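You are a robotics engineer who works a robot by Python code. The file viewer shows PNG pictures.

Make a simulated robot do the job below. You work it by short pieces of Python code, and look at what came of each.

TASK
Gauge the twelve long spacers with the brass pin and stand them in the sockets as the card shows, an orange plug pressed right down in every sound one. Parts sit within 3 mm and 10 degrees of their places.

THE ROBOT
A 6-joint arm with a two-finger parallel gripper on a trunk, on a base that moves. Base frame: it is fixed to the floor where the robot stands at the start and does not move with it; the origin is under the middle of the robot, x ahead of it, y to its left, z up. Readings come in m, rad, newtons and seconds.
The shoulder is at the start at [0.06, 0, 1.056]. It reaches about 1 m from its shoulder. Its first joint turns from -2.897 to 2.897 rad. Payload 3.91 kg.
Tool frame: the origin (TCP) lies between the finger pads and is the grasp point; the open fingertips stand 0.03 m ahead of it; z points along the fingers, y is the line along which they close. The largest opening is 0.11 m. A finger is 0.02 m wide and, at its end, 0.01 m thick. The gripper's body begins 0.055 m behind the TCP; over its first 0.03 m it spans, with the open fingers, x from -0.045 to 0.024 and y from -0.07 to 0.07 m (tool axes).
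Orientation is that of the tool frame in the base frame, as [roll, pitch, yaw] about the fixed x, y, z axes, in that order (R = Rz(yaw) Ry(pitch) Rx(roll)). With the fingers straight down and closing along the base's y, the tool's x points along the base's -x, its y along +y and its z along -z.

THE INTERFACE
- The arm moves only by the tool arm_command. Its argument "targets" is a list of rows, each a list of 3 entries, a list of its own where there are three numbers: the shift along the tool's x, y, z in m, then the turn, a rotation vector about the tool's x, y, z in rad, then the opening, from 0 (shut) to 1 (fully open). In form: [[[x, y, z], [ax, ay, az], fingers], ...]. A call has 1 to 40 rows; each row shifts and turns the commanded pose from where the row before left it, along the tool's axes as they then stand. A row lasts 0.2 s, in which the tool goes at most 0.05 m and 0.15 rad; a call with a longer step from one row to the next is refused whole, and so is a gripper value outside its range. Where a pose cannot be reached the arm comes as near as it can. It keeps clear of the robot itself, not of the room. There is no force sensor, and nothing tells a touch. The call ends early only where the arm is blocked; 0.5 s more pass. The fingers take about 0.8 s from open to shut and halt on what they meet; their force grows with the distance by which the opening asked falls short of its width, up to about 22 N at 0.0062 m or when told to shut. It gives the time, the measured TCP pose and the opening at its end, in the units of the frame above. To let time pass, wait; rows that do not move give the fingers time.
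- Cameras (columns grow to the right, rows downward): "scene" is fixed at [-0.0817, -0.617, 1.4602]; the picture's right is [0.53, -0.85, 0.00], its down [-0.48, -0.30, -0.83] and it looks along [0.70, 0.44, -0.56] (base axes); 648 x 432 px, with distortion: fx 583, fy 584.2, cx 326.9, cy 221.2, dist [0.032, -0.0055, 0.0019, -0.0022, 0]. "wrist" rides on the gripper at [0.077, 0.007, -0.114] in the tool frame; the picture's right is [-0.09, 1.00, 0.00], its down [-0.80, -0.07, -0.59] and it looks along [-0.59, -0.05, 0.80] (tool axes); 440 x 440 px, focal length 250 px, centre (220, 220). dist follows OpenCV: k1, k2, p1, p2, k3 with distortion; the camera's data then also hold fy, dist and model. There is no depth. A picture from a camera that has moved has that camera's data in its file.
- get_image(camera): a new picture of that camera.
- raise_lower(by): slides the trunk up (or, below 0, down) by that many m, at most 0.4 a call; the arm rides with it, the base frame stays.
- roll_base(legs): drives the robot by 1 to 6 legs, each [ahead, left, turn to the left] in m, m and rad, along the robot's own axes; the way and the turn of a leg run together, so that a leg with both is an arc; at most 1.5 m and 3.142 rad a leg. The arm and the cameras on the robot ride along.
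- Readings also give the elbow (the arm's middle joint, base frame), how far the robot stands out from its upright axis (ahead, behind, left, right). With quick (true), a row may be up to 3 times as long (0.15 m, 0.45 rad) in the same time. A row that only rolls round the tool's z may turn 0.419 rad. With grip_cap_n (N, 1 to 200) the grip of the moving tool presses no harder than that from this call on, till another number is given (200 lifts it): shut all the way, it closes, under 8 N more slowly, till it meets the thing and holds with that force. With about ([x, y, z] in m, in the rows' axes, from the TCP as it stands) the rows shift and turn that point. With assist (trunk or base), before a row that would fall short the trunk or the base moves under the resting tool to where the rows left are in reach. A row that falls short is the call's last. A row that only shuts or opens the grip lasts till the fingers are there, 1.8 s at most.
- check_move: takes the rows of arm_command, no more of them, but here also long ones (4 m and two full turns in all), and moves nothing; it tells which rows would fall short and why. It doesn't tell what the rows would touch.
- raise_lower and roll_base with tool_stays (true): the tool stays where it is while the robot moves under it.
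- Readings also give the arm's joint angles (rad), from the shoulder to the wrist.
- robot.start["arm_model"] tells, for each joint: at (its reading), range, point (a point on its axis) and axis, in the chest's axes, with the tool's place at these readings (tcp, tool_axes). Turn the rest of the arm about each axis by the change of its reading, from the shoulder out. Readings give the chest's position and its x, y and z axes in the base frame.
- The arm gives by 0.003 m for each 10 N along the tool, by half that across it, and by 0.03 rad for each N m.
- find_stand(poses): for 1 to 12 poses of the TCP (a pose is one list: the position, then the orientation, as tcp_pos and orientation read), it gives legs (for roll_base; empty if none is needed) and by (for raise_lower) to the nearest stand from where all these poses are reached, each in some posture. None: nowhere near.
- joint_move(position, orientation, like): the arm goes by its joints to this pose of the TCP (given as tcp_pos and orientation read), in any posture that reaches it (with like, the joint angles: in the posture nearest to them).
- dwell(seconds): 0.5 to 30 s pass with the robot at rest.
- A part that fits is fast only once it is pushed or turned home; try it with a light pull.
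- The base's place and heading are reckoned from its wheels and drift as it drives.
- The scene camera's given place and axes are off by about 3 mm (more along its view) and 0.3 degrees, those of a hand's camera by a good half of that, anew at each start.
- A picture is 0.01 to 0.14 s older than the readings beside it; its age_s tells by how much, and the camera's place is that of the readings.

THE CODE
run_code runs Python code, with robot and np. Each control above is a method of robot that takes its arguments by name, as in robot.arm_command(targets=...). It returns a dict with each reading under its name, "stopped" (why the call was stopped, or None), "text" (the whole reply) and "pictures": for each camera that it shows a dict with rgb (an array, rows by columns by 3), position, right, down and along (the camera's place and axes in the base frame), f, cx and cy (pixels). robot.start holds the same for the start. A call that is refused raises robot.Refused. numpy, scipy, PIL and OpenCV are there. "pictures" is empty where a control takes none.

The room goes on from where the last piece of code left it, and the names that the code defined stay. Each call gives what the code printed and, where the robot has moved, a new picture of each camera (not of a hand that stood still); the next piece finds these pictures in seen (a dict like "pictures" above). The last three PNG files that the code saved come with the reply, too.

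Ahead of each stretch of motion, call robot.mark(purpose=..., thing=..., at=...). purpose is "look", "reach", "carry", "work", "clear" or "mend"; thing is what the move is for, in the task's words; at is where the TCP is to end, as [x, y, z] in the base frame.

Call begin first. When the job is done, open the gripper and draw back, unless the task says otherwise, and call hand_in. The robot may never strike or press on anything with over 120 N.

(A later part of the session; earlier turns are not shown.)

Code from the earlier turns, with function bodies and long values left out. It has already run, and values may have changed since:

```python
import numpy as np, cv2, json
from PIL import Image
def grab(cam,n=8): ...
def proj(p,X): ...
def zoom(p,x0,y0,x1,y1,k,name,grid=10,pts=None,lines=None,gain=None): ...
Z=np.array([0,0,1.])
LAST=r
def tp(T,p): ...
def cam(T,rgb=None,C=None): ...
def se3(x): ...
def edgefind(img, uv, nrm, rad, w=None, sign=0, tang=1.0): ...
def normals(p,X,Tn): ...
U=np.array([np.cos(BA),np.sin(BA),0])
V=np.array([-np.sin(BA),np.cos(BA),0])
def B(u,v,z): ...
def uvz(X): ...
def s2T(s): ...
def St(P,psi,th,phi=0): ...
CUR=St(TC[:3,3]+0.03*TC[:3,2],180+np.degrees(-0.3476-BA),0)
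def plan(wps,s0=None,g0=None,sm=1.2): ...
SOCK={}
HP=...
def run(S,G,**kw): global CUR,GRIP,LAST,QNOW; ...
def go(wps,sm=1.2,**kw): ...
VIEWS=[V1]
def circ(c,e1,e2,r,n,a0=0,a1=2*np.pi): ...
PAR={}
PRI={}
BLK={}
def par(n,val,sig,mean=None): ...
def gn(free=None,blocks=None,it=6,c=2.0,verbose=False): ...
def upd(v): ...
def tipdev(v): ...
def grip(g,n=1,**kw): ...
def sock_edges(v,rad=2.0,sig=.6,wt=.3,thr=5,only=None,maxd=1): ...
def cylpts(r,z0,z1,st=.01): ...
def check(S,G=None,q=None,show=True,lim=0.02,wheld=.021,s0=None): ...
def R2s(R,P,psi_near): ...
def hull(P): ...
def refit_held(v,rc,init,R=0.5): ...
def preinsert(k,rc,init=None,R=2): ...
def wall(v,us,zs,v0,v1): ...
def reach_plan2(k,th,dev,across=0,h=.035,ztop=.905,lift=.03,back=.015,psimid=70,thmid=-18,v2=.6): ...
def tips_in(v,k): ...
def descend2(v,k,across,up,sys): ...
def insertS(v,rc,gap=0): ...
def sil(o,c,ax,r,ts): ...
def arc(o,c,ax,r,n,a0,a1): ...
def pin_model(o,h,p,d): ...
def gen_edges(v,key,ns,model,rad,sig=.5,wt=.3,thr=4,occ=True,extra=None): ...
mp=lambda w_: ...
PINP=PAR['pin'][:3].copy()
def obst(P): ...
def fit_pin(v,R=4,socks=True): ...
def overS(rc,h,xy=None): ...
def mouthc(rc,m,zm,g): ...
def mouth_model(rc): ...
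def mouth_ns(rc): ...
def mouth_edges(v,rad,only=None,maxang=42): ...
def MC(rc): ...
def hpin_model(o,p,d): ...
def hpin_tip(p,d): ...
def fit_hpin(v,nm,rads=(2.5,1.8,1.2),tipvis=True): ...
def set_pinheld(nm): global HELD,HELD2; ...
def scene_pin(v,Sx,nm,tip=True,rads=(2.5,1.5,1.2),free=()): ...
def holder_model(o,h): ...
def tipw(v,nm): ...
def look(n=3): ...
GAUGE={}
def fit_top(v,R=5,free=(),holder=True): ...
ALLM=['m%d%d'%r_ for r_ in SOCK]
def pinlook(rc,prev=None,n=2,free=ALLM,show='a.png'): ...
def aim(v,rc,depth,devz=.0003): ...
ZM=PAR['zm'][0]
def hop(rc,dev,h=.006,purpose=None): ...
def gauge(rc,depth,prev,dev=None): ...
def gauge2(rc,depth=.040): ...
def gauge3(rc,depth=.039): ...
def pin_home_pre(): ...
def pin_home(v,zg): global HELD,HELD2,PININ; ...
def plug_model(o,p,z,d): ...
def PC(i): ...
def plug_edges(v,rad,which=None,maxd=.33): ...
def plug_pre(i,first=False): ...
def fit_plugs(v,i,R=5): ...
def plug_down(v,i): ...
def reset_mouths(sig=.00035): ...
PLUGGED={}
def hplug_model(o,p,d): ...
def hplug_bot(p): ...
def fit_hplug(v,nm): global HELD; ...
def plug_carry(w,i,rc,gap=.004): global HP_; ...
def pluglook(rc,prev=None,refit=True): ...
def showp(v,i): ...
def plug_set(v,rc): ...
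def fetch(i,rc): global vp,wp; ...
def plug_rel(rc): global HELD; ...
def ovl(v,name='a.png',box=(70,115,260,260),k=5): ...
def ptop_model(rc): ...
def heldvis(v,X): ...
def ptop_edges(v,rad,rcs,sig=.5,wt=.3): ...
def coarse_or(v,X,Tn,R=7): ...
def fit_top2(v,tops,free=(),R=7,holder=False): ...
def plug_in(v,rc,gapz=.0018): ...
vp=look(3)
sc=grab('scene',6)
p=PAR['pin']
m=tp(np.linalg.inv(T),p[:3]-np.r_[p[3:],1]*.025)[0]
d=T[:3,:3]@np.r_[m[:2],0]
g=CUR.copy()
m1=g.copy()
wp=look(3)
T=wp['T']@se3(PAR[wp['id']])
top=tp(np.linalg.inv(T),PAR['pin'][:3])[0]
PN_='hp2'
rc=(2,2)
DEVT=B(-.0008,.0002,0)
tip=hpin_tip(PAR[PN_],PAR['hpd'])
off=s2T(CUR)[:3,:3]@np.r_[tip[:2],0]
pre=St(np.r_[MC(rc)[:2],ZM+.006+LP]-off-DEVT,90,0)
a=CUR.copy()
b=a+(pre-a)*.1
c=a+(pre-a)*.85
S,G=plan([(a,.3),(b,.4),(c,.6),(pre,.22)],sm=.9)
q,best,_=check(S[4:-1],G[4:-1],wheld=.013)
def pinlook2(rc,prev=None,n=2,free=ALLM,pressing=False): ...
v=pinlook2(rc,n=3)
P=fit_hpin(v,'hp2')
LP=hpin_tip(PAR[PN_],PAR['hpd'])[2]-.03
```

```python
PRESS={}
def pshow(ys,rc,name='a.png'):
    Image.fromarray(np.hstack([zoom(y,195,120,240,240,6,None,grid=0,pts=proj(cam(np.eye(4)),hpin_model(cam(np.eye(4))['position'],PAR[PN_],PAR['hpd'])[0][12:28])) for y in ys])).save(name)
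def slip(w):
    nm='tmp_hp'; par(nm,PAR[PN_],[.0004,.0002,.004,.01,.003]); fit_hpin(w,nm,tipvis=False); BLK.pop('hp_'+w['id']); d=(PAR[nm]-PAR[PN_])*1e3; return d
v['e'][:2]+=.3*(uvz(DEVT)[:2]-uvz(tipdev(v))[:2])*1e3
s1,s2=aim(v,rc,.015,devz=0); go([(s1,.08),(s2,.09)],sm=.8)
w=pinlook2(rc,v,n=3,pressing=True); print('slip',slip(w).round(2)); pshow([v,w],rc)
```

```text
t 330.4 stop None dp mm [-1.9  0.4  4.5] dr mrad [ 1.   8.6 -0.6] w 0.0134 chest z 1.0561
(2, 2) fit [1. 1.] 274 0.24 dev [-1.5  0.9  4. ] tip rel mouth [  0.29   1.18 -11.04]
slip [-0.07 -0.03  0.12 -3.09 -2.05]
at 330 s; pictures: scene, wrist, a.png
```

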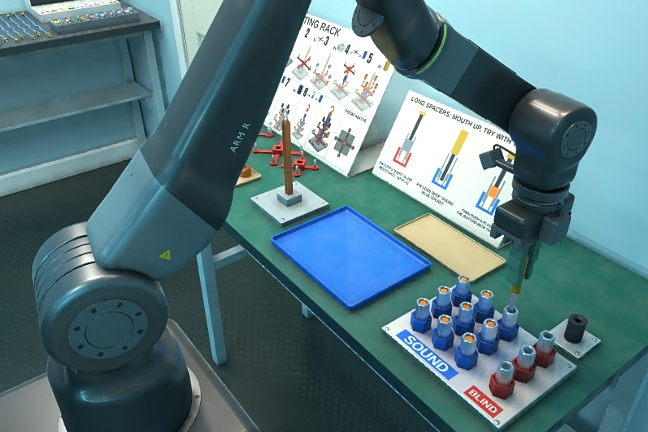

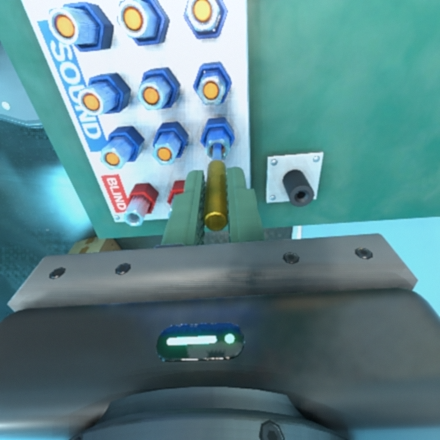

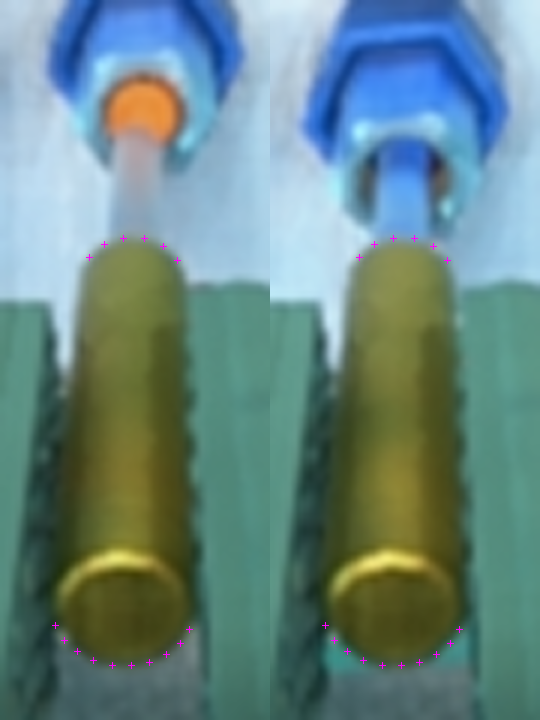

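```python
s=CUR.copy(); s[2]-=.0055; go([(s,.05)],sm=.8)
w2=pinlook2(rc,w,n=3,pressing=True); print('slip',slip(w2).round(2)); pshow([w,w2],rc)
```

```text
t 331.6 stop None dp mm [-2.2 -0.4  9.3] dr mrad [ 1.   3.6 -2.6] w 0.0135 chest z 1.0562
(2, 2) fit [ 1.5 -1. ] 266 0.27 dev [-1.7  0.7  7.3] tip rel mouth [  0.1    0.78 -13.19]
slip [-0.05 -0.03 -0.08 -2.53 -2.1 ]
at 332 s; pictures: scene, wrist, a.png
```

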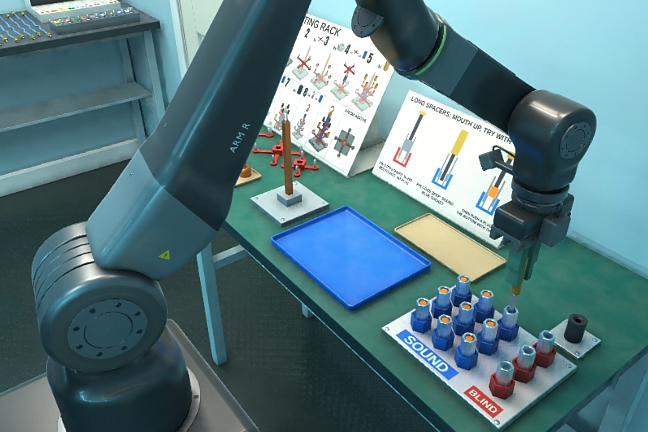

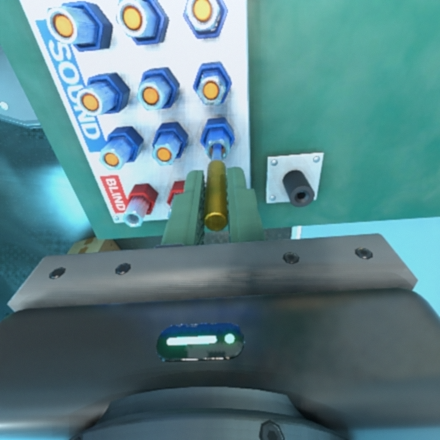

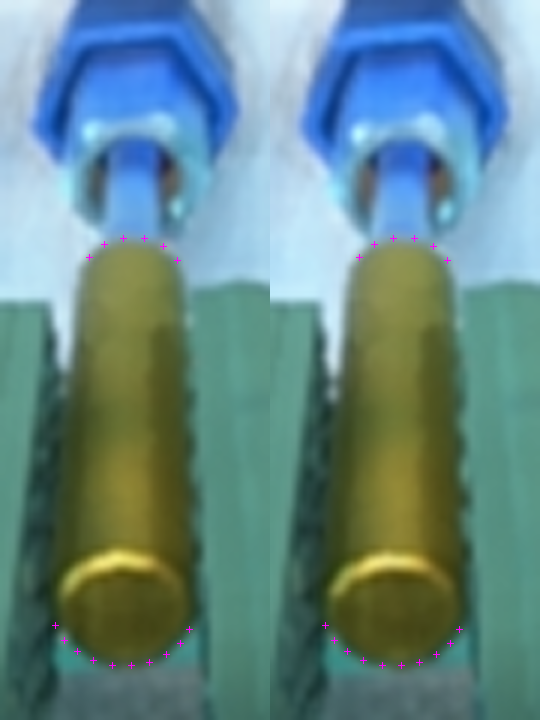

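```python
s=CUR.copy(); s[2]-=.0035; go([(s,.04)],sm=.8)
w3=pinlook2(rc,w2,n=3,pressing=True); print('slip',slip(w3).round(2)); pshow([w,w2,w3],rc)
```

```text
t 332.5 stop None dp mm [-2.4 -0.5  7.7] dr mrad [ 1.   3.6 -2.6] w 0.0134 chest z 1.0562
(2, 2) fit [0.5 0.5] 267 0.26 dev [-1.8  0.7  6.6] tip rel mouth [  0.01   0.85 -17.42]
slip [-0.11  0.03 -4.29 -2.72 -1.37]
at 333 s; pictures: scene, wrist, a.png
```

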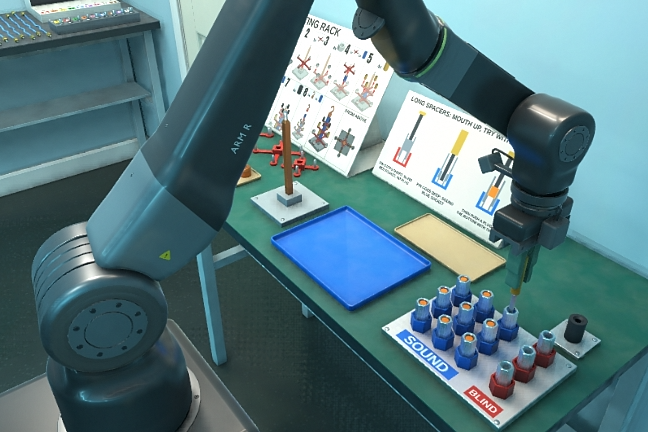

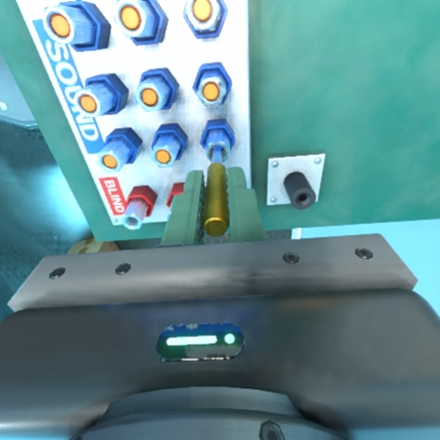

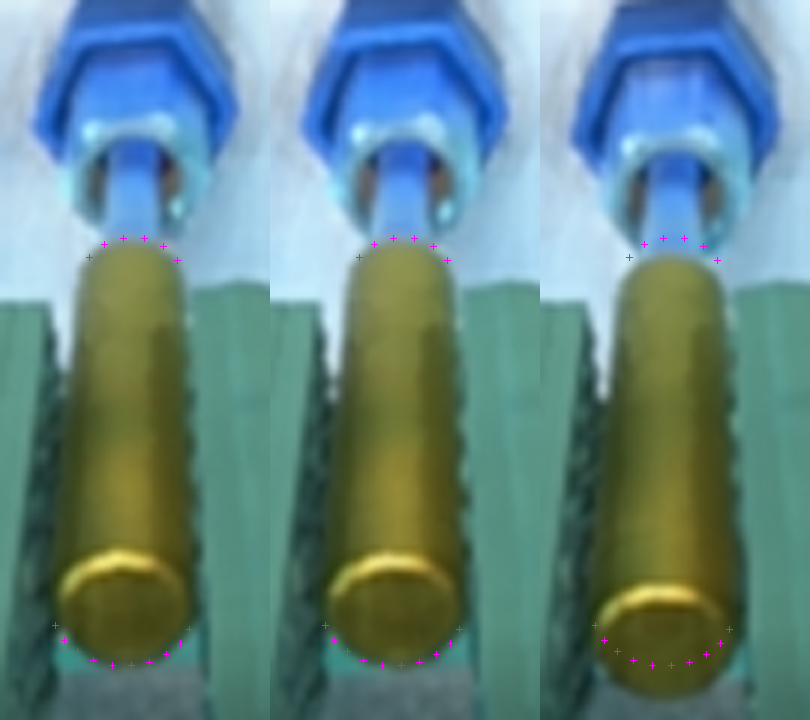

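```python
print({k:round(float(x),2) for k,x in GAUGE.items()})
sc=grab('scene',16)
cs=np.array([[222,25],[922,322],[668,808],[35,440]],float); cs=(cs+.5)/5-.5+[365,85]
K=np.array([[583,0,326.9],[0,584.2,221.2],[0,0,1]]); Dd=np.array([0.032,-0.0055,0.0019,-0.0022,0])
und=cv2.undistortPoints(cs[:,None],K,Dd,P=K)[:,0]
W_,H_=1400,1000
Hh=cv2.getPerspectiveTransform(np.float32([[0,0],[W_,0],[W_,H_],[0,H_]]),und.astype(np.float32))
xx,yy=np.meshgrid(np.arange(W_),np.arange(H_)); p=cv2.perspectiveTransform(np.stack([xx,yy],-1).reshape(-1,1,2).astype(np.float64),Hh)[:,0]
n=np.c_[(p-K[:2,2])/[583,584.2],np.ones(len(p))]; q=cv2.projectPoints(n,np.zeros(3),np.zeros(3),K,Dd)[0].reshape(H_,W_,2).astype(np.float32)
card=cv2.remap(sc['f32'],q[...,0],q[...,1],cv2.INTER_CUBIC); Image.fromarray(np.clip(card,0,255).astype(np.uint8)).save('a.png')
print(PAR['pld'],PAR['zplug'],[ (k,PAR[k]) for k in PAR if not k.startswith(('v','hpl','plug','m0','m1','m2')) and len(PAR[k])<8][:40])
```

```text
{(2, 3): 9.0, (1, 3): 9.14, (0, 3): 9.4, (0, 2): 40.23, (1, 2): 38.54, (2, 2): 38.99, (2, 1): 40.04, (1, 1): 39.03, (0, 1): 39.07, (0, 0): 38.79, (1, 0): 38.92, (2, 0): 38.01}
[0.0059 0.0146] [0.8184] [('C', array([ 0.0022,  0.0016, -0.001 , -0.0017,  0.0033,  0.0042])), ('S', array([ 0.0011, -0.0018,  0.0066,  0.0033, -0.0077, -0.0047])), ('zplug', array([0.8184])), ('zsock', array([0.8328])), ('zplate', array([0.8092])), ('zsp', array([0.8127])), ('zpb', array([0.8044])), ('plNL', array([ 0.5258, -0.3291])), ('plFL', array([ 0.6885, -0.3896])), ('pbNL', array([ 0.6532, -0.5453])), ('pbNR', array([ 0.6325, -0.6011])), ('pbFL', array([ 0.7091, -0.5657])), ('sk8', array([ 0.5633, -0.3759])), ('sk4', array([ 0.6057, -0.3919])), ('sk0', array([ 0.6478, -0.4072])), ('sk1', array([ 0.6321, -0.4507])), ('sk2',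 array([ 0.6168, -0.4931])), ('sk9', array([ 0.5467, -0.4199])), ('sk5', array([ 0.5895, -0.4351])), ('sk6', array([ 0.5739, -0.4781])), ('post', array([0.754 , 0.012 , 1.0065])), ('rkNL', array([0.715 , 0.0849])), ('rkNR', array([ 0.6731, -0.0267])), ('rkFR', array([ 0.7857, -0.0675])), ('dim', array([0.0184, 0.0424, 0.0072, 0.0065, 0.0075, 0.0049])), ('sp12', array([  0.5787,  -0.2601, 266.7705])), ('sp8', array([ 0.6226, -0.1525, 71.4574])), ('sp4', array([ 0.6343, -0.0743, 88.0164])), ('sp11', array([ 0.6316, -0.2218, 88.3698])), ('sp7', array([  0.6346,  -0.1969, 258.2125])), ('sp3', array([  0.6546,  -0.1247, 254.1909])), ('sp10', array([  0.6722,  -0.3033, 263.8302])), ('sp6', array([  0.6785,  -0.2134, 267.6546])), ('sp2', array([  0.7052,  -0.1597, 267.1188])), ('sp9', array([  0.6871,  -0.314 , 263.2441])), ('sp5', array([ 0.7299, -0.2105, 93.0968])), ('sp1', array([ 0.6394, -0.229 , 90.9095])), ('grid', array([ 0.6562, -0.1652, -0.0029,  0.0457,  0.0457,  0.155 ])), ('sdim', array([0.0143, 0.0114, 0.01  , 0.0016, 0.002 ])), ('hd', array([0.0065, 0.0013]))]
at 333 s; pictures: a.png
```

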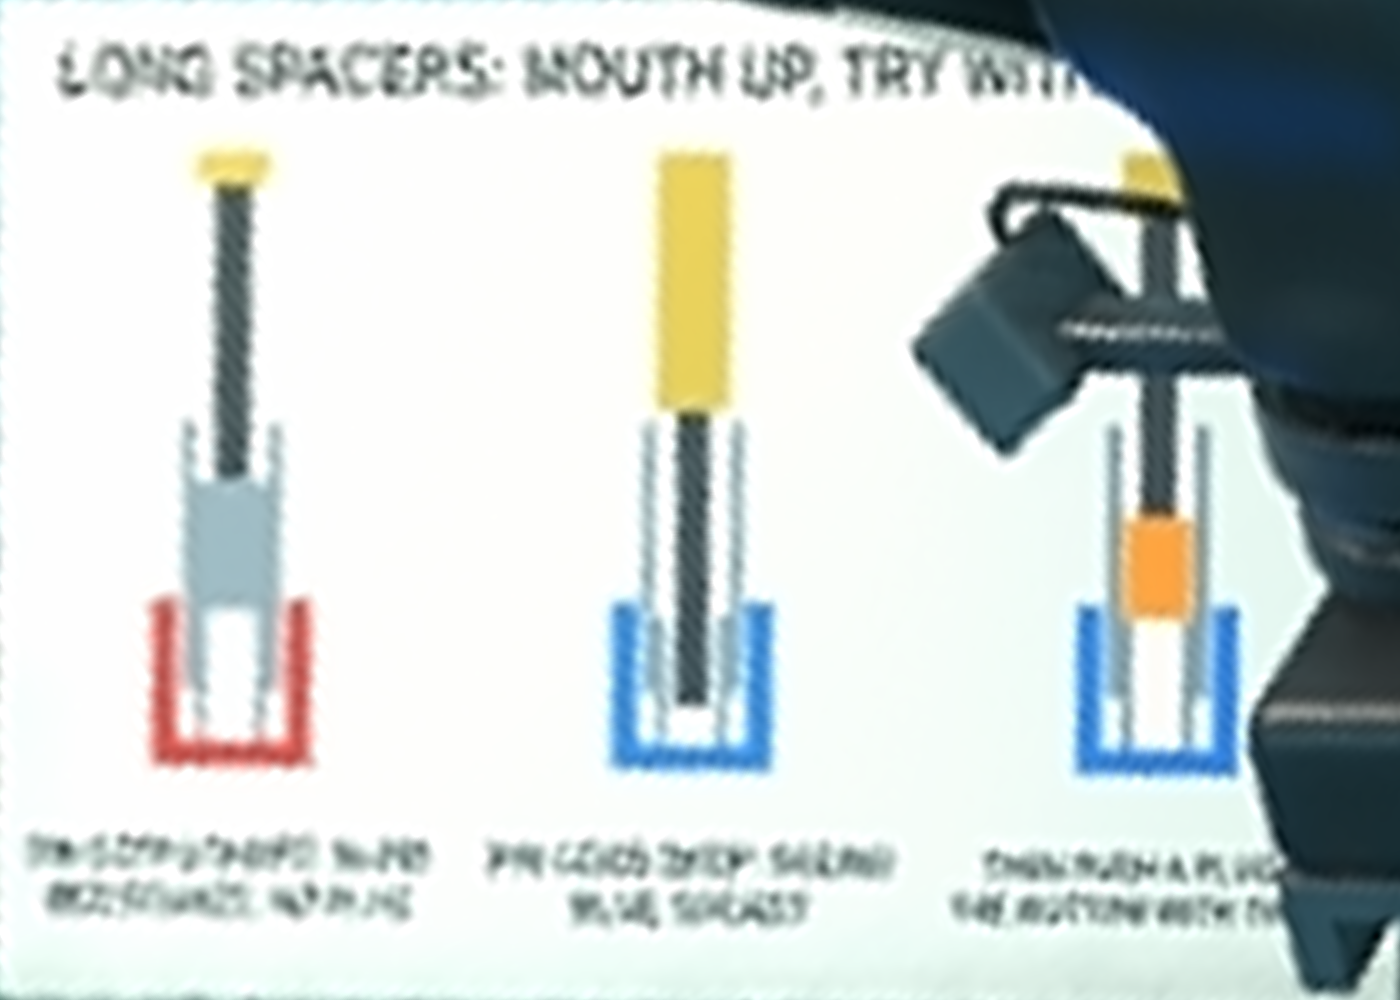

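```python
NP_=2
def repin(w,force=False):
    global PN_,NP_,LP
    d=slip(w)
    if abs(d[2])>.35 or force:
        NP_+=1; nm='hp%d'%NP_; p=PAR[PN_].copy(); p[2]+=d[2]*1e-3; par(nm,p,[.0002,.0001,.0003,.003,.002]); PN_=nm; set_pinheld(nm); LP=hpin_tip(PAR[PN_],PAR['hpd'])[2]-.03
        HP['held']=np.vstack([cylpts(.0065,p[2],p[2]+.066,.004),cylpts(.0035,p[2]+.066,p[2]+.1135,.004)])
        w['e']=uvz(tipw(w,PN_)-MC(w['rc']))*1e3
    return d
w3['rc']=rc; d=repin(w3); print(d,w3['e'],LP); PRESS[rc]=(-w3['e'][2],tipdev(w3)[2]*1e3); PLUGGED[rc]='home'
def press(rc,depth=.020):
    robot.mark(purpose="work",thing="press an orange plug right down with the brass pin",at=[float(x) for x in s2T(overS(rc,-.0132))[:3,3]])
    hop(rc,DEVT); v=pinlook2(rc,n=3); v['rc']=rc; d0=repin(v); assert np.abs(v['e'][:2]).max()<3.2 and v['e'][2]>1.5 and v['e'][2]<9
    v['e'][:2]+=.35*(uvz(DEVT)[:2]-uvz(tipdev(v))[:2])*1e3
    s1,s2=aim(v,rc,depth,devz=0); m=s2.copy(); m[2]+=.008; go([(s1,.1),(m,.12),(s2,.07)],sm=.8)
    w=pinlook2(rc,v,n=3,pressing=True); w['rc']=rc; d=repin(w); PRESS[rc]=(-w['e'][2],tipdev(w)[2]*1e3); PLUGGED[rc]='home'
    print('   slip before %.2f after %.2f  depth %.2f give %.1f'%(d0[2],d[2],*PRESS[rc])); return v,w
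rc=(1,2); v,w=press(rc); pshow([v,w],rc); ovl(v,'b.png',(130,20,310,200),5)
```

```text
[-0.1119  0.0303 -4.292  -2.7244 -1.3662] [  0.025    0.8532 -13.1262] 0.06525316725610955
t 334.2 stop None dp mm [-2.3 -0.3  1.7] dr mrad [ 2.   5.6 -1.6] w 0.0136 chest z 1.0561
(1, 2) fit [1.5 1.5] 252 0.27 dev [-1.   1.2  0.9] tip rel mouth [-0.32  0.9   6.9 ]
t 336.0 stop None dp mm [-1.7  0.   9.5] dr mrad [ 1.   2.6 -0.6] w 0.0136 chest z 1.0566
(1, 2) fit [ 0.5 -1.5] 246 0.28 dev [-0.9  0.7  7.2] tip rel mouth [  0.25  -0.03 -12.77]
   slip before -0.50 after 0.07  depth 12.77 give 7.2
at 336 s; pictures: scene, wrist, a.png, b.png
```

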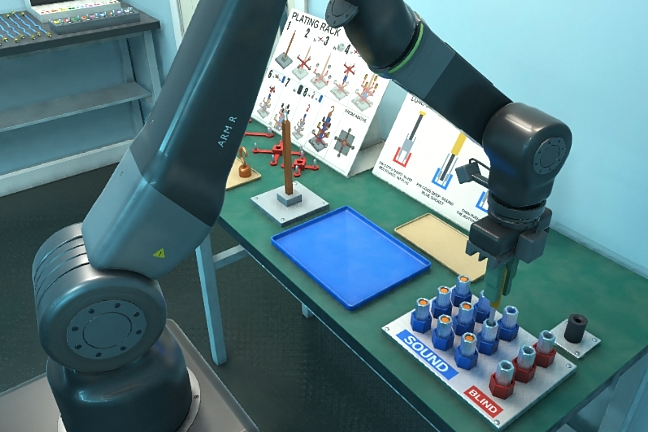

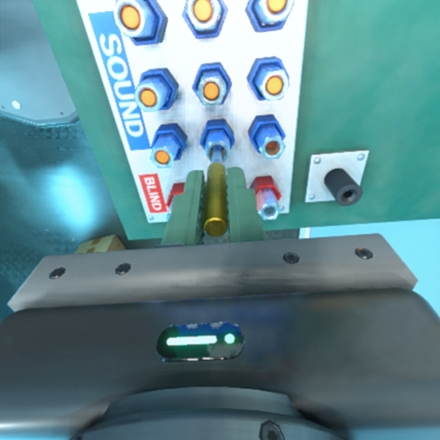

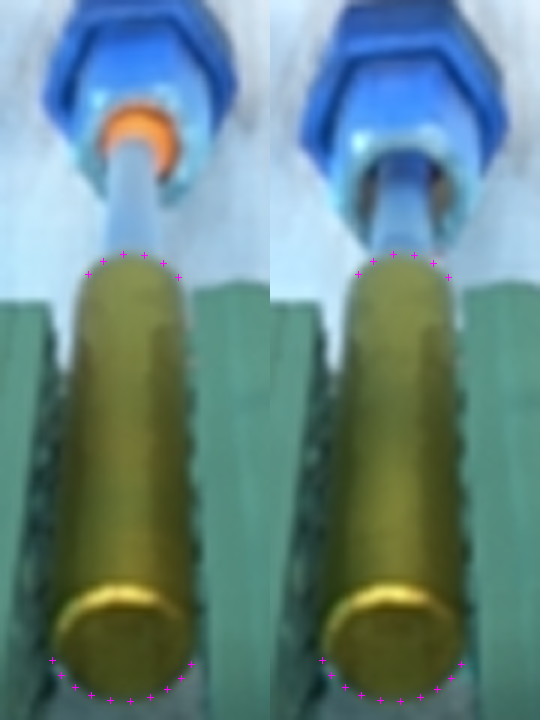

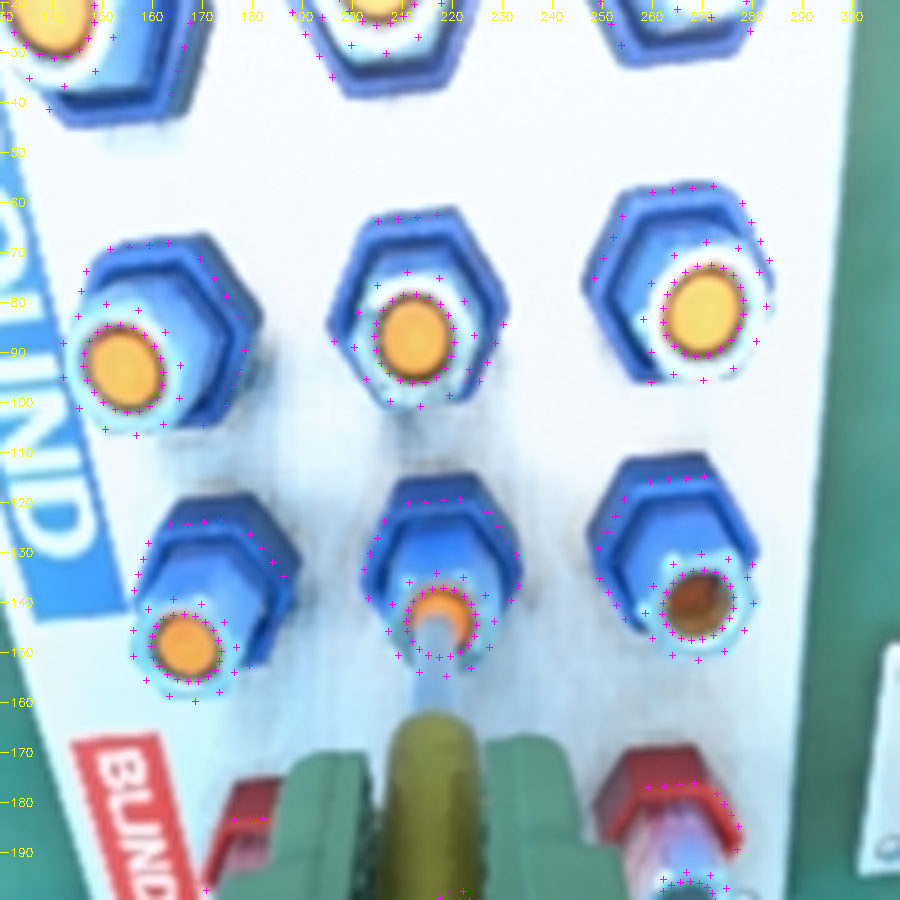

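```python
def deep(v,rcs,dep=.013,name='a.png',k=16):
    ims=[]
    for r_ in rcs:
        c=proj(v,MC(r_)[None])[0]; P=proj(v,circ(MC(r_)-dep*Z,U,V,.0055,20)[0]); Q=proj(v,circ(MC(r_)-.0015*Z,U,V,.0063,12)[0])
        b=(int(c[0])-13,int(c[1])-13,int(c[0])+14,int(c[1])+14)
        if min(b)<0 or max(b)>440: continue
        ims.append(np.vstack([zoom(v,*b,k,None,grid=0,gain=.7,pts=np.vstack([P,Q])),zoom(v,*b,k,None,grid=0,gain=.7)]))
    im=np.hstack(ims)
    if name: Image.fromarray(im).save(name)
    return im
Image.fromarray(np.hstack([deep(y,[(2,2)],name=None) for y in (v,w)])).save('a.png')
```

```text
at 336 s; pictures: a.png
```

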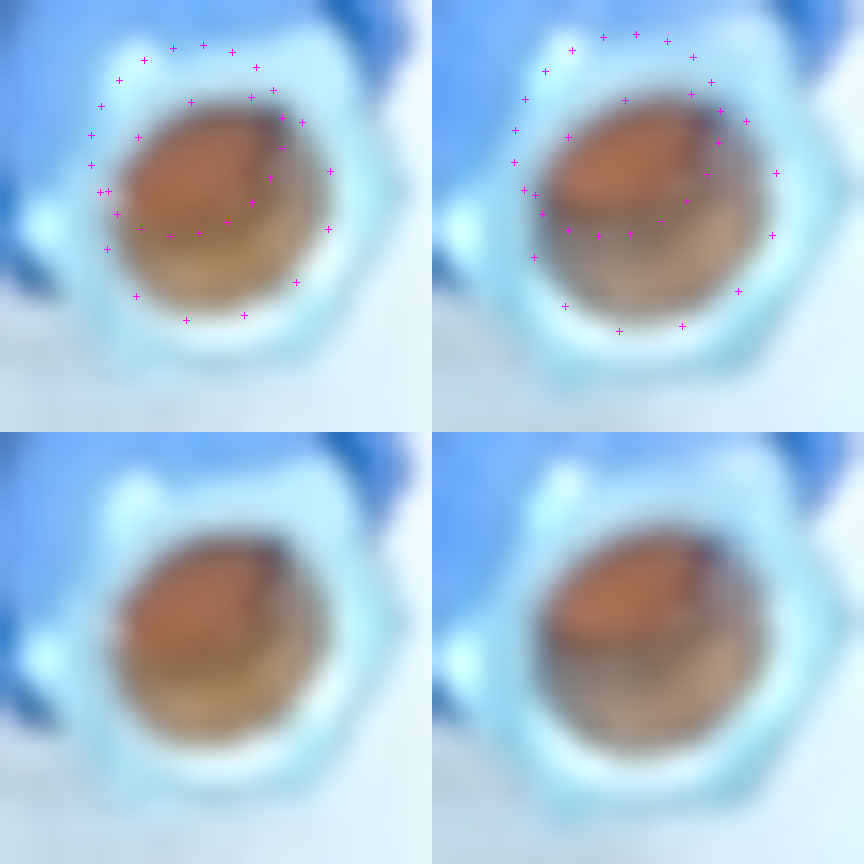

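```python
IM=[]
for rc in [(0,2),(0,1),(0,0)]:
    v,w=press(rc,.0202); IM+= [v,w]; pshow(IM,rc)
    assert PRESS[rc][0]>12.4 and PRESS[rc][1]>5.8
ovl(v,'b.png',(160,60,360,240),5)
```

```text
t 337.8 stop None dp mm [-1.7 -0.3  1.8] dr mrad [ 3.   2.6 -0.6] w 0.0136 chest z 1.0569
(0, 2) fit [1.  1.5] 283 0.26 dev [-0.8  1.2  0.2] tip rel mouth [-0.02  0.9   6.24]
t 339.9 stop None dp mm [-1.6  0.7  8.7] dr mrad [ 3.   0.6 -0.6] w 0.0135 chest z 1.0567
(0, 2) fit [-2. -1.] 285 0.29 dev [-0.6  1.2  6.5] tip rel mouth [  0.51   0.35 -13.67]
   slip before -0.43 after -0.63  depth 13.04 give 6.5
t 341.5 stop None dp mm [-1.3 -0.6 -0.2] dr mrad [ 3.   4.6 -0.6] w 0.0135 chest z 1.0559
(0, 1) fit [ 0.5 -0.5] 254 0.30 dev [-0.4 -0.4 -0.9] tip rel mouth [ 0.34 -0.75  5.12]
t 343.2 stop None dp mm [-3.1  0.1 10.6] dr mrad [ 4.  -0.6 -1.6] w 0.0135 chest z 1.0576
(0, 1) fit [-3.  -0.5] 243 0.36 dev [-0.7  0.8  6.2] tip rel mouth [  0.21   1.   -14.  ]
   slip before -0.36 after -0.02  depth 14.00 give 6.2
t 344.9 stop None dp mm [-3.  -0.4  2.1] dr mrad [ 3.   1.6 -0.6] w 0.0135 chest z 1.0569
(0, 0) fit [ 1.5 -0.5] 179 0.28 dev [-1.1 -0.   0.2] tip rel mouth [-0.33 -0.38  6.2 ]
t 346.6 stop None dp mm [-3.5  0.1  7.8] dr mrad [ 5.  -0.6 -0.6] w 0.0135 chest z 1.0567
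(0, 0) fit [-3.  -2.5] 143 0.36 dev [ 0.  -0.9  4.1] tip rel mouth [  1.14  -0.95 -16.07]
   slip before -0.08 after 0.00  depth 16.07 give 4.1
Traceback (most recent call last):
  File "code130", line 4, in <module>
    assert PRESS[rc][0]>12.4 and PRESS[rc][1]>5.8
           ^^^^^^^^^^^^^^^^^^^^^^^^^^^^^^^^^^^^^^
AssertionError
at 347 s; pictures: scene, wrist, a.png
```

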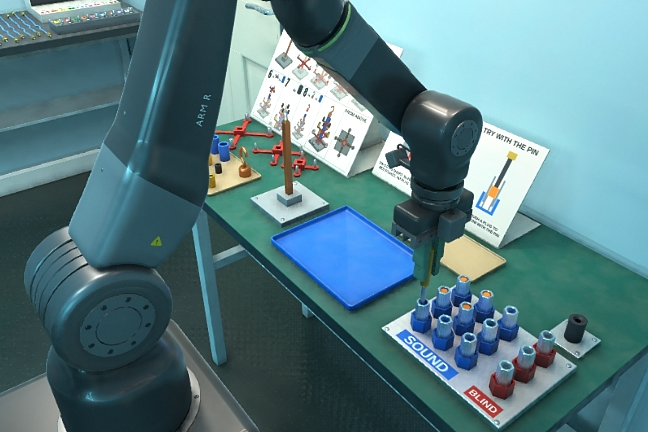

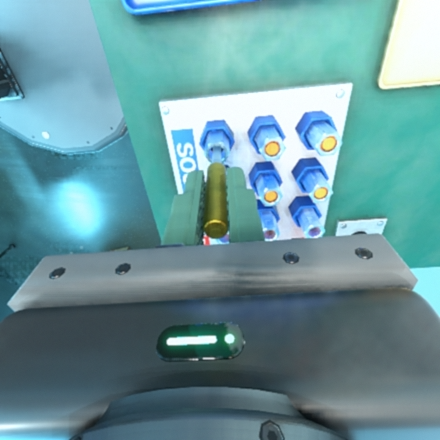

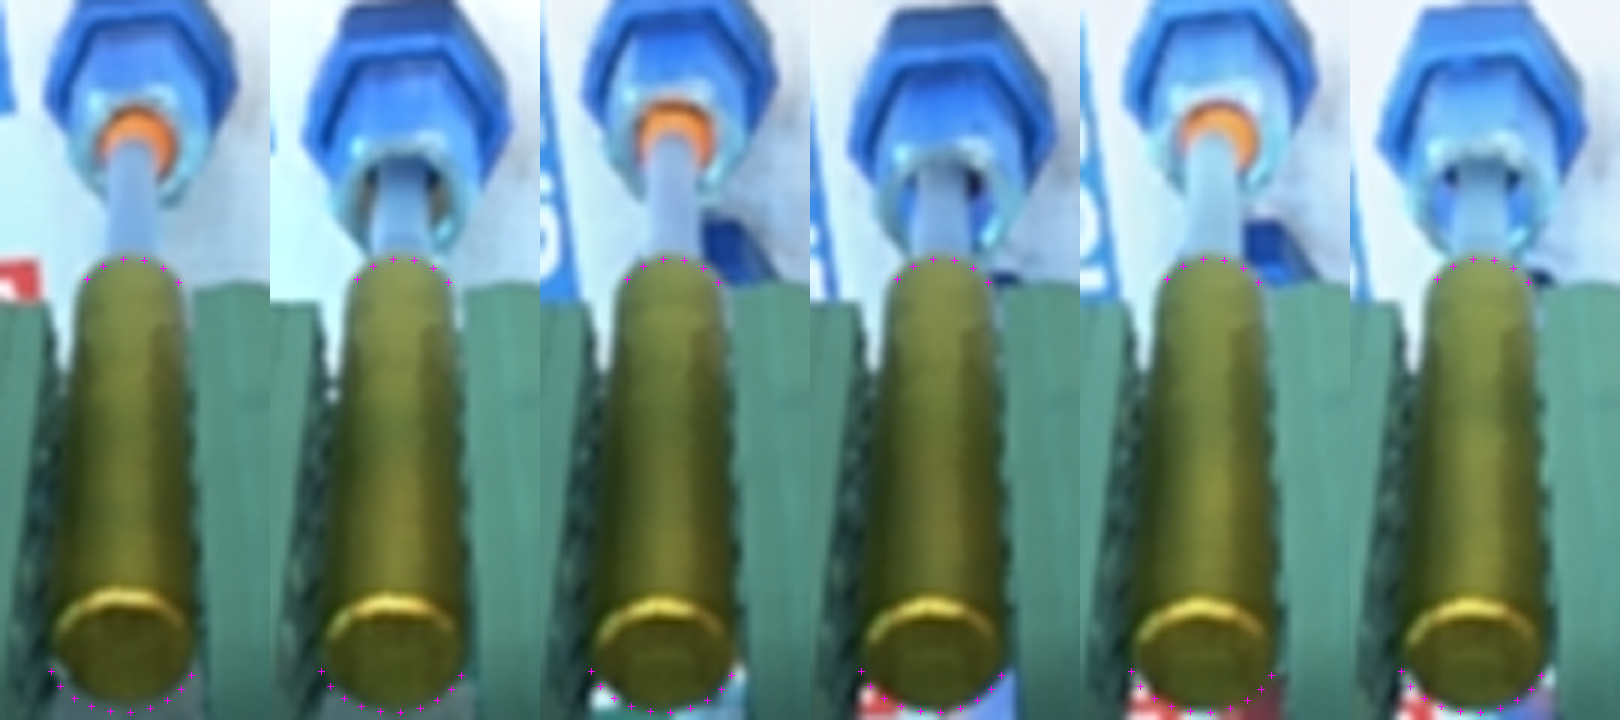

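```python
def refit_press(v,w,rc,dz=.0068):
    for k in [k for k in BLK if k.endswith('_'+w['id']) and k[:2] in('mo','e_','pt')]: BLK.pop(k)
    p=PAR[v['id']].copy(); p[2]=-dz; PAR[w['id']]=p; m,s_=PRI[w['id']]; m=m.copy(); m[2]=-dz; s_=s_.copy(); s_[2]=max(s_[2],.003); PRI[w['id']]=(m,s_); upd(w)
    r_=fit_top2(w,w['nomouth'],free=ALLM); w['e']=uvz(tipw(w,w.get('pn',PN_))-MC(rc))*1e3
    print(rc,'refit',r_[0],r_[1],'%.2f'%r_[2],'sd z %.2f'%(r_[3][2]*1e3),'dev',np.round(uvz(tipdev(w))*1e3,1),'tip rel mouth',np.round(w['e'],2))
print(PRI[w['id']])
refit_press(IM[2],IM[3],(0,1)); refit_press(IM[4],IM[5],(0,0))
ovl(w,'b.png',(190,105,350,245),6)
```

```text
(array([0., 0., 0., 0., 0., 0.]), array([0.0012, 0.0012, 0.0012, 0.004 , 0.004 , 0.004 ]))
(0, 1) refit [0.  2.5] 239 0.33 sd z 0.39 dev [-0.6  1.   7.1] tip rel mouth [  0.06   1.27 -13.07]
(0, 0) refit [-1.  1.] 152 0.35 sd z 0.59 dev [-0.3 -0.1  6.4] tip rel mouth [  0.7    0.06 -13.8 ]
at 347 s; pictures: b.png
```

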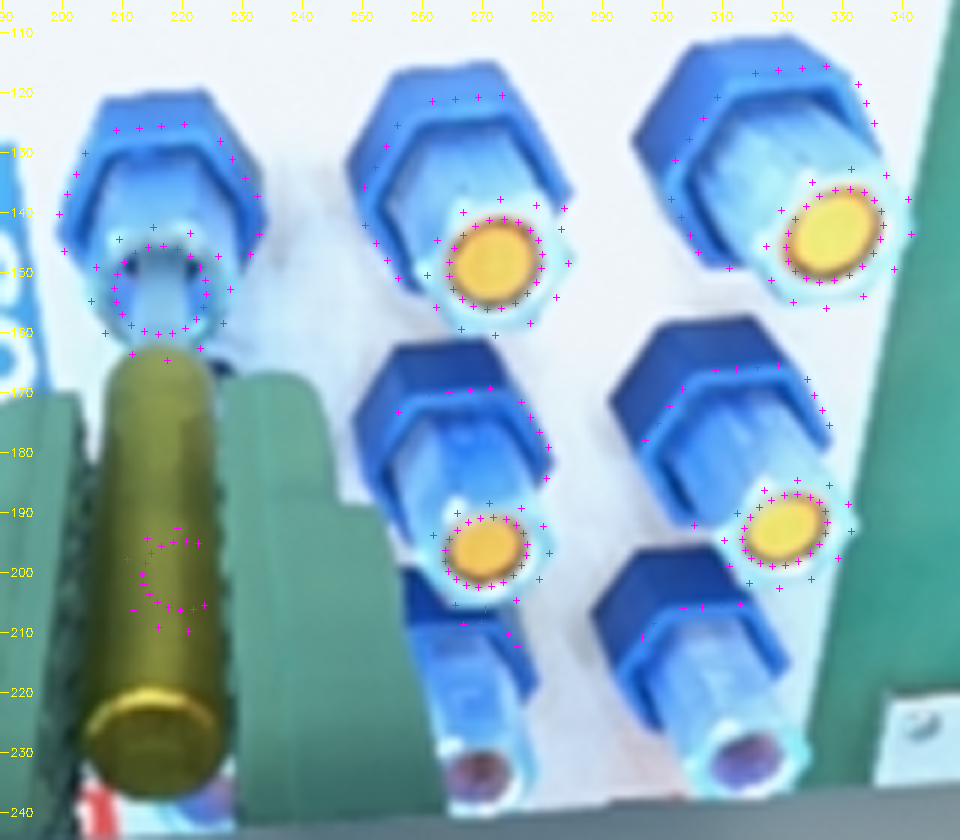

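```python
def pin_z(y,base):
    par('tmp_hp',PAR[base],[.0002,.0001,.005,.004,.002])
    pc=cam(np.eye(4)); pos=pc['position']
    best=None
    for z0 in np.arange(-.009,.003,.001):
        p=PAR[base].copy(); p[2]+=z0; X,Tn=hpin_model(pos,p,PAR['hpd']); uv,n=normals(pc,X[12:28],Tn[12:28]); o,st=edgefind(y['f32'],uv,n,.8); s_=np.minimum(st,25).sum()
        if best is None or s_>best[0]: best=(s_,p)
    PAR['tmp_hp']=best[1]; PRI['tmp_hp']=(best[1].copy(),PRI['tmp_hp'][1]); old=BLK.pop('hp_'+y['id'],None); fit_hpin(y,'tmp_hp',rads=(1.5,1.2,1.2),tipvis=False); BLK.pop('hp_'+y['id'])
    if old is not None: BLK['hp_'+y['id']]=old
    return PAR['tmp_hp'].copy()
def redo(y,rc,base):
    keep={k:BLK.pop(k) for k in [k for k in BLK if k.endswith('_'+y['id']) and k[:2] in('mo','e_','pt')]}
    m,s_=PRI[y['id']]; s_=s_.copy(); s_[2]=.006; m=m.copy(); m[2]=PAR[y['id']][2]; PRI[y['id']]=(m,s_)
    for _ in range(2):
        for rad in (1.5,1.2):
            mouth_edges(y,rad); sock_edges(y,rad); ptop_edges(y,rad,y.get('nomouth',())); sd,rs=gn([y['id']],it=4); upd(y)
    p=pin_z(y,base); e=uvz(tp(y['T']@se3(PAR[y['id']]),hpin_tip(p,PAR['hpd']))[0]-MC(rc))*1e3
    print(y['id'],rc,'depth %.2f +-%.2f give %.1f pin top z %.2f'%(-e[2],sd[y['id']][2]*1e3,tipdev(y)[2]*1e3,p[2]*1e3))
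for y in VIEWS:
    if y.get('held2') is not None and 'e' in y and -19<y['e'][2]<-7:
        t=tp(y['T'],[0,0,.03])[0]; rc_=min(SOCK,key=lambda k:np.linalg.norm(SOCK[k][:2]-t[:2])); redo(y,rc_,'hp1' if int(y['id'][1:])<100 else 'hp2')
```

```text
v59 (2, 3) depth 8.04 +-0.24 give 6.2 pin top z -13.88
v61 (1, 3) depth 8.66 +-0.26 give 4.1 pin top z -13.91
v63 (0, 3) depth 9.04 +-0.35 give 3.7 pin top z -13.87
v133 (2, 2) depth 10.80 +-0.33 give 4.2 pin top z -13.90
v134 (2, 2) depth 12.34 +-0.34 give 8.0 pin top z -14.08
v135 (2, 2) depth 12.46 +-0.33 give 7.1 pin top z -18.38
v137 (1, 2) depth 12.36 +-0.25 give 7.6 pin top z -18.71
v139 (0, 2) depth 12.50 +-0.32 give 7.1 pin top z -19.76
v141 (0, 1) depth 13.09 +-0.39 give 7.1 pin top z -20.11
v143 (0, 0) depth 13.82 +-0.59 give 6.4 pin top z -20.14
at 347 s; pictures: none, as the robot has not moved
```

```python
PRESS[(0,0)]=(13.8,6.4)
def pinlook2(rc,prev=None,n=2,free=ALLM,pressing=False):
    v=look(n); tops=tuple(k for k in PLUGGED if PLUGGED[k]=='proud' and not(pressing and k==rc)); v['nomouth']=tops
    if prev is not None:
        PAR[v['id']]=PAR[prev['id']].copy()
        if pressing:
            PAR[v['id']][2]=-.007; m,s_=PRI[v['id']]; m=m.copy(); s_=s_.copy(); m[2]=-.006; s_[2]=.005; PRI[v['id']]=(m,s_)
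        upd(v)
    r_=fit_top2(v,tops,free=free); e=uvz(tipw(v,PN_)-MC(rc))*1e3
    print(rc,'fit',r_[0],r_[1],'%.2f'%r_[2],'sd z %.2f'%(r_[3][2]*1e3),'dev',np.round(uvz(tipdev(v))*1e3,1),'tip rel mouth',np.round(e,2))
    v['e']=e; return v
IM=[]
for rc in [(1,0),(2,0)]:
    v,w=press(rc,.020); IM+= [v,w]; pshow(IM,rc)
    assert PRESS[rc][0]>11.8 and PRESS[rc][1]>5.8
ovl(w,'b.png',(90,105,250,245),6)
```

```text
t 348.6 stop None dp mm [-1.5  0.5  1.5] dr mrad [ 3.   1.6 -0.6] w 0.0135 chest z 1.0567
(1, 0) fit [ 0.  -0.5] 137 0.31 sd z 0.48 dev [-0.4 -0.3 -0.2] tip rel mouth [ 0.39 -0.58  5.78]
t 350.2 stop None dp mm [-4.   0.3  8.9] dr mrad [ 5.  -0.6 -0.6] w 0.0135 chest z 1.0547
(1, 0) fit [ 1. -1.] 136 0.31 sd z 0.48 dev [-1.2 -0.7  7. ] tip rel mouth [ -0.74  -0.5  -12.99]
   slip before -0.02 after 0.05  depth 12.99 give 7.0
t 351.9 stop None dp mm [-0.3  2.3  1.7] dr mrad [ 3.   3.6 -0.6] w 0.0135 chest z 1.0551
(2, 0) fit [2.5 0.5] 143 0.28 sd z 0.66 dev [-1.6  1.4  0.7] tip rel mouth [-0.96  1.27  6.68]
t 353.8 stop None dp mm [-2.2  0.2  8.1] dr mrad [-1.  -4.6  0.4] w 0.0135 chest z 1.0563
(2, 0) fit [-1.  -1.5] 165 0.33 sd z 0.58 dev [-1.   0.2  6.9] tip rel mouth [  0.5   -0.77 -13.06]
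   slip before 0.04 after 0.02  depth 13.06 give 6.9
at 354 s; pictures: scene, wrist, a.png, b.png
```

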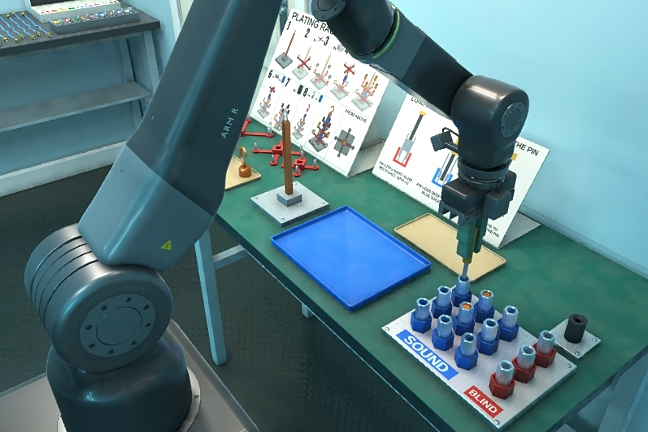

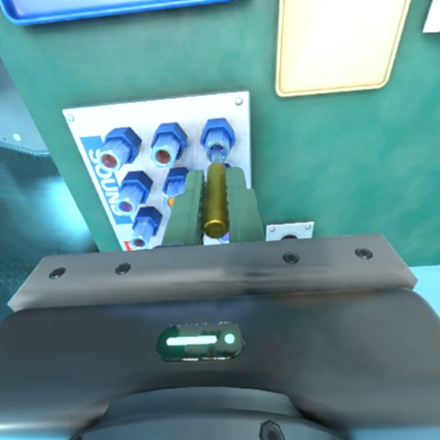

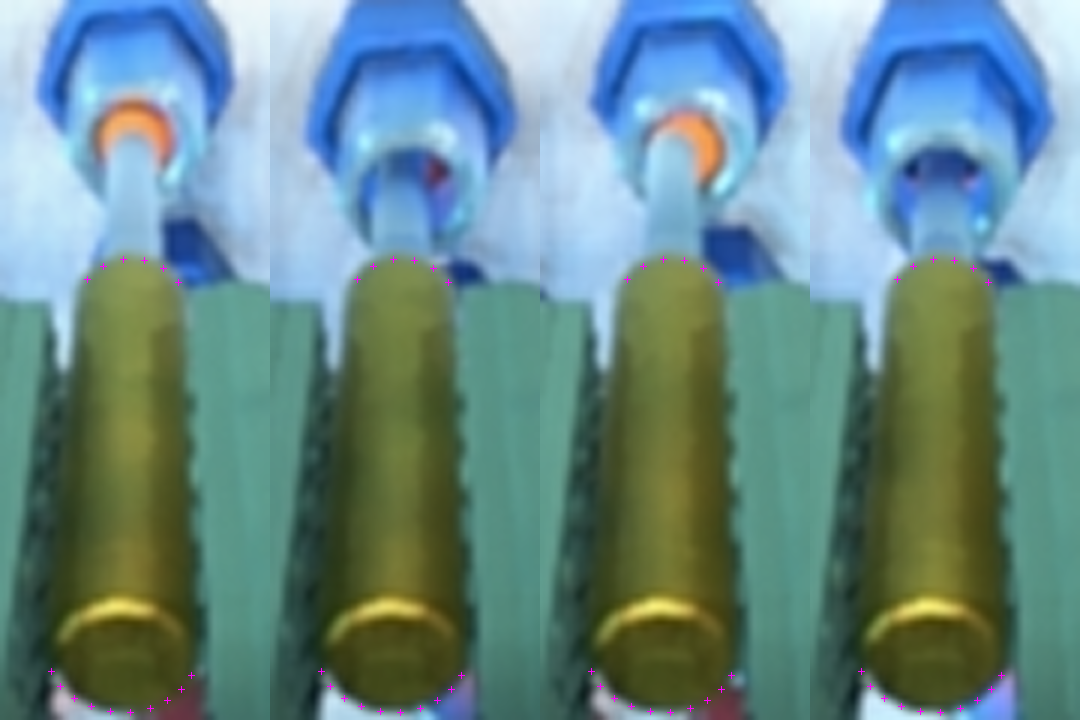

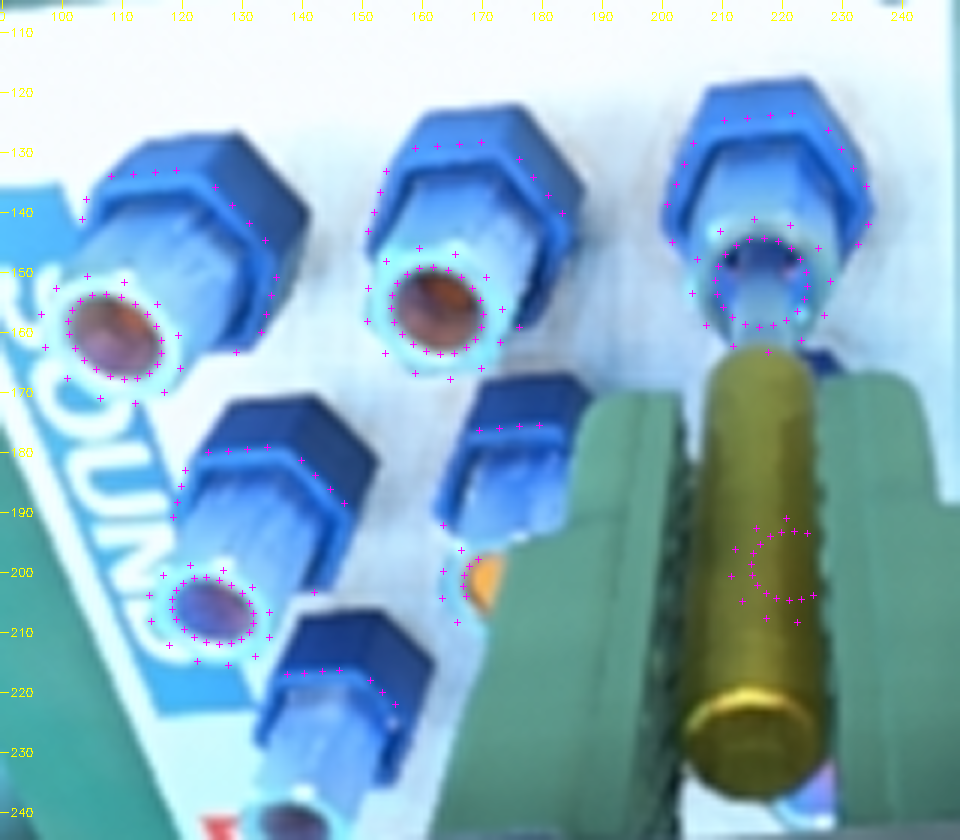

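```python
IM=[]
for rc in [(2,1),(1,1)]:
    v,w=press(rc,.020); IM+= [v,w]; pshow(IM,rc)
    assert PRESS[rc][0]>11.8 and PRESS[rc][1]>5.8
ovl(w,'b.png',(130,50,310,240),5)
deep(v,[(0,0),(1,0),(2,0),(0,1),(2,1)],name='c.png',k=11)
```

```text
t 355.4 stop None dp mm [-1.1  0.2  1.2] dr mrad [ 3.  -0.6 -0.6] w 0.0135 chest z 1.057
(2, 1) fit [0.5 0. ] 273 0.26 sd z 0.40 dev [-0.7  1.5  0.7] tip rel mouth [-0.02  1.23  6.71]
t 357.2 stop None dp mm [-2.8  1.1  8.8] dr mrad [1.  2.6 0.4] w 0.0135 chest z 1.055
(2, 1) fit [ 0. -2.] 275 0.25 sd z 0.37 dev [-1.4  1.1  7.7] tip rel mouth [ -0.56   0.05 -12.31]
   slip before 0.08 after -0.02  depth 12.31 give 7.7
t 358.9 stop None dp mm [-3.3  0.7  0.3] dr mrad [2.  4.6 0.4] w 0.0135 chest z 1.0563
(1, 1) fit [ 1. -1.] 263 0.34 sd z 0.29 dev [-1.   0.5  1.2] tip rel mouth [-0.25  0.15  7.15]
t 360.6 stop None dp mm [-1.5  0.6  9.3] dr mrad [1.  2.6 0.4] w 0.0135 chest z 1.0567
(1, 1) fit [-0.5 -0.5] 275 0.29 sd z 0.25 dev [-0.7  0.4  7.5] tip rel mouth [  0.21   0.04 -12.48]
   slip before -0.06 after 0.00  depth 12.48 give 7.5
at 361 s; pictures: scene, wrist, a.png, b.png, c.png
```

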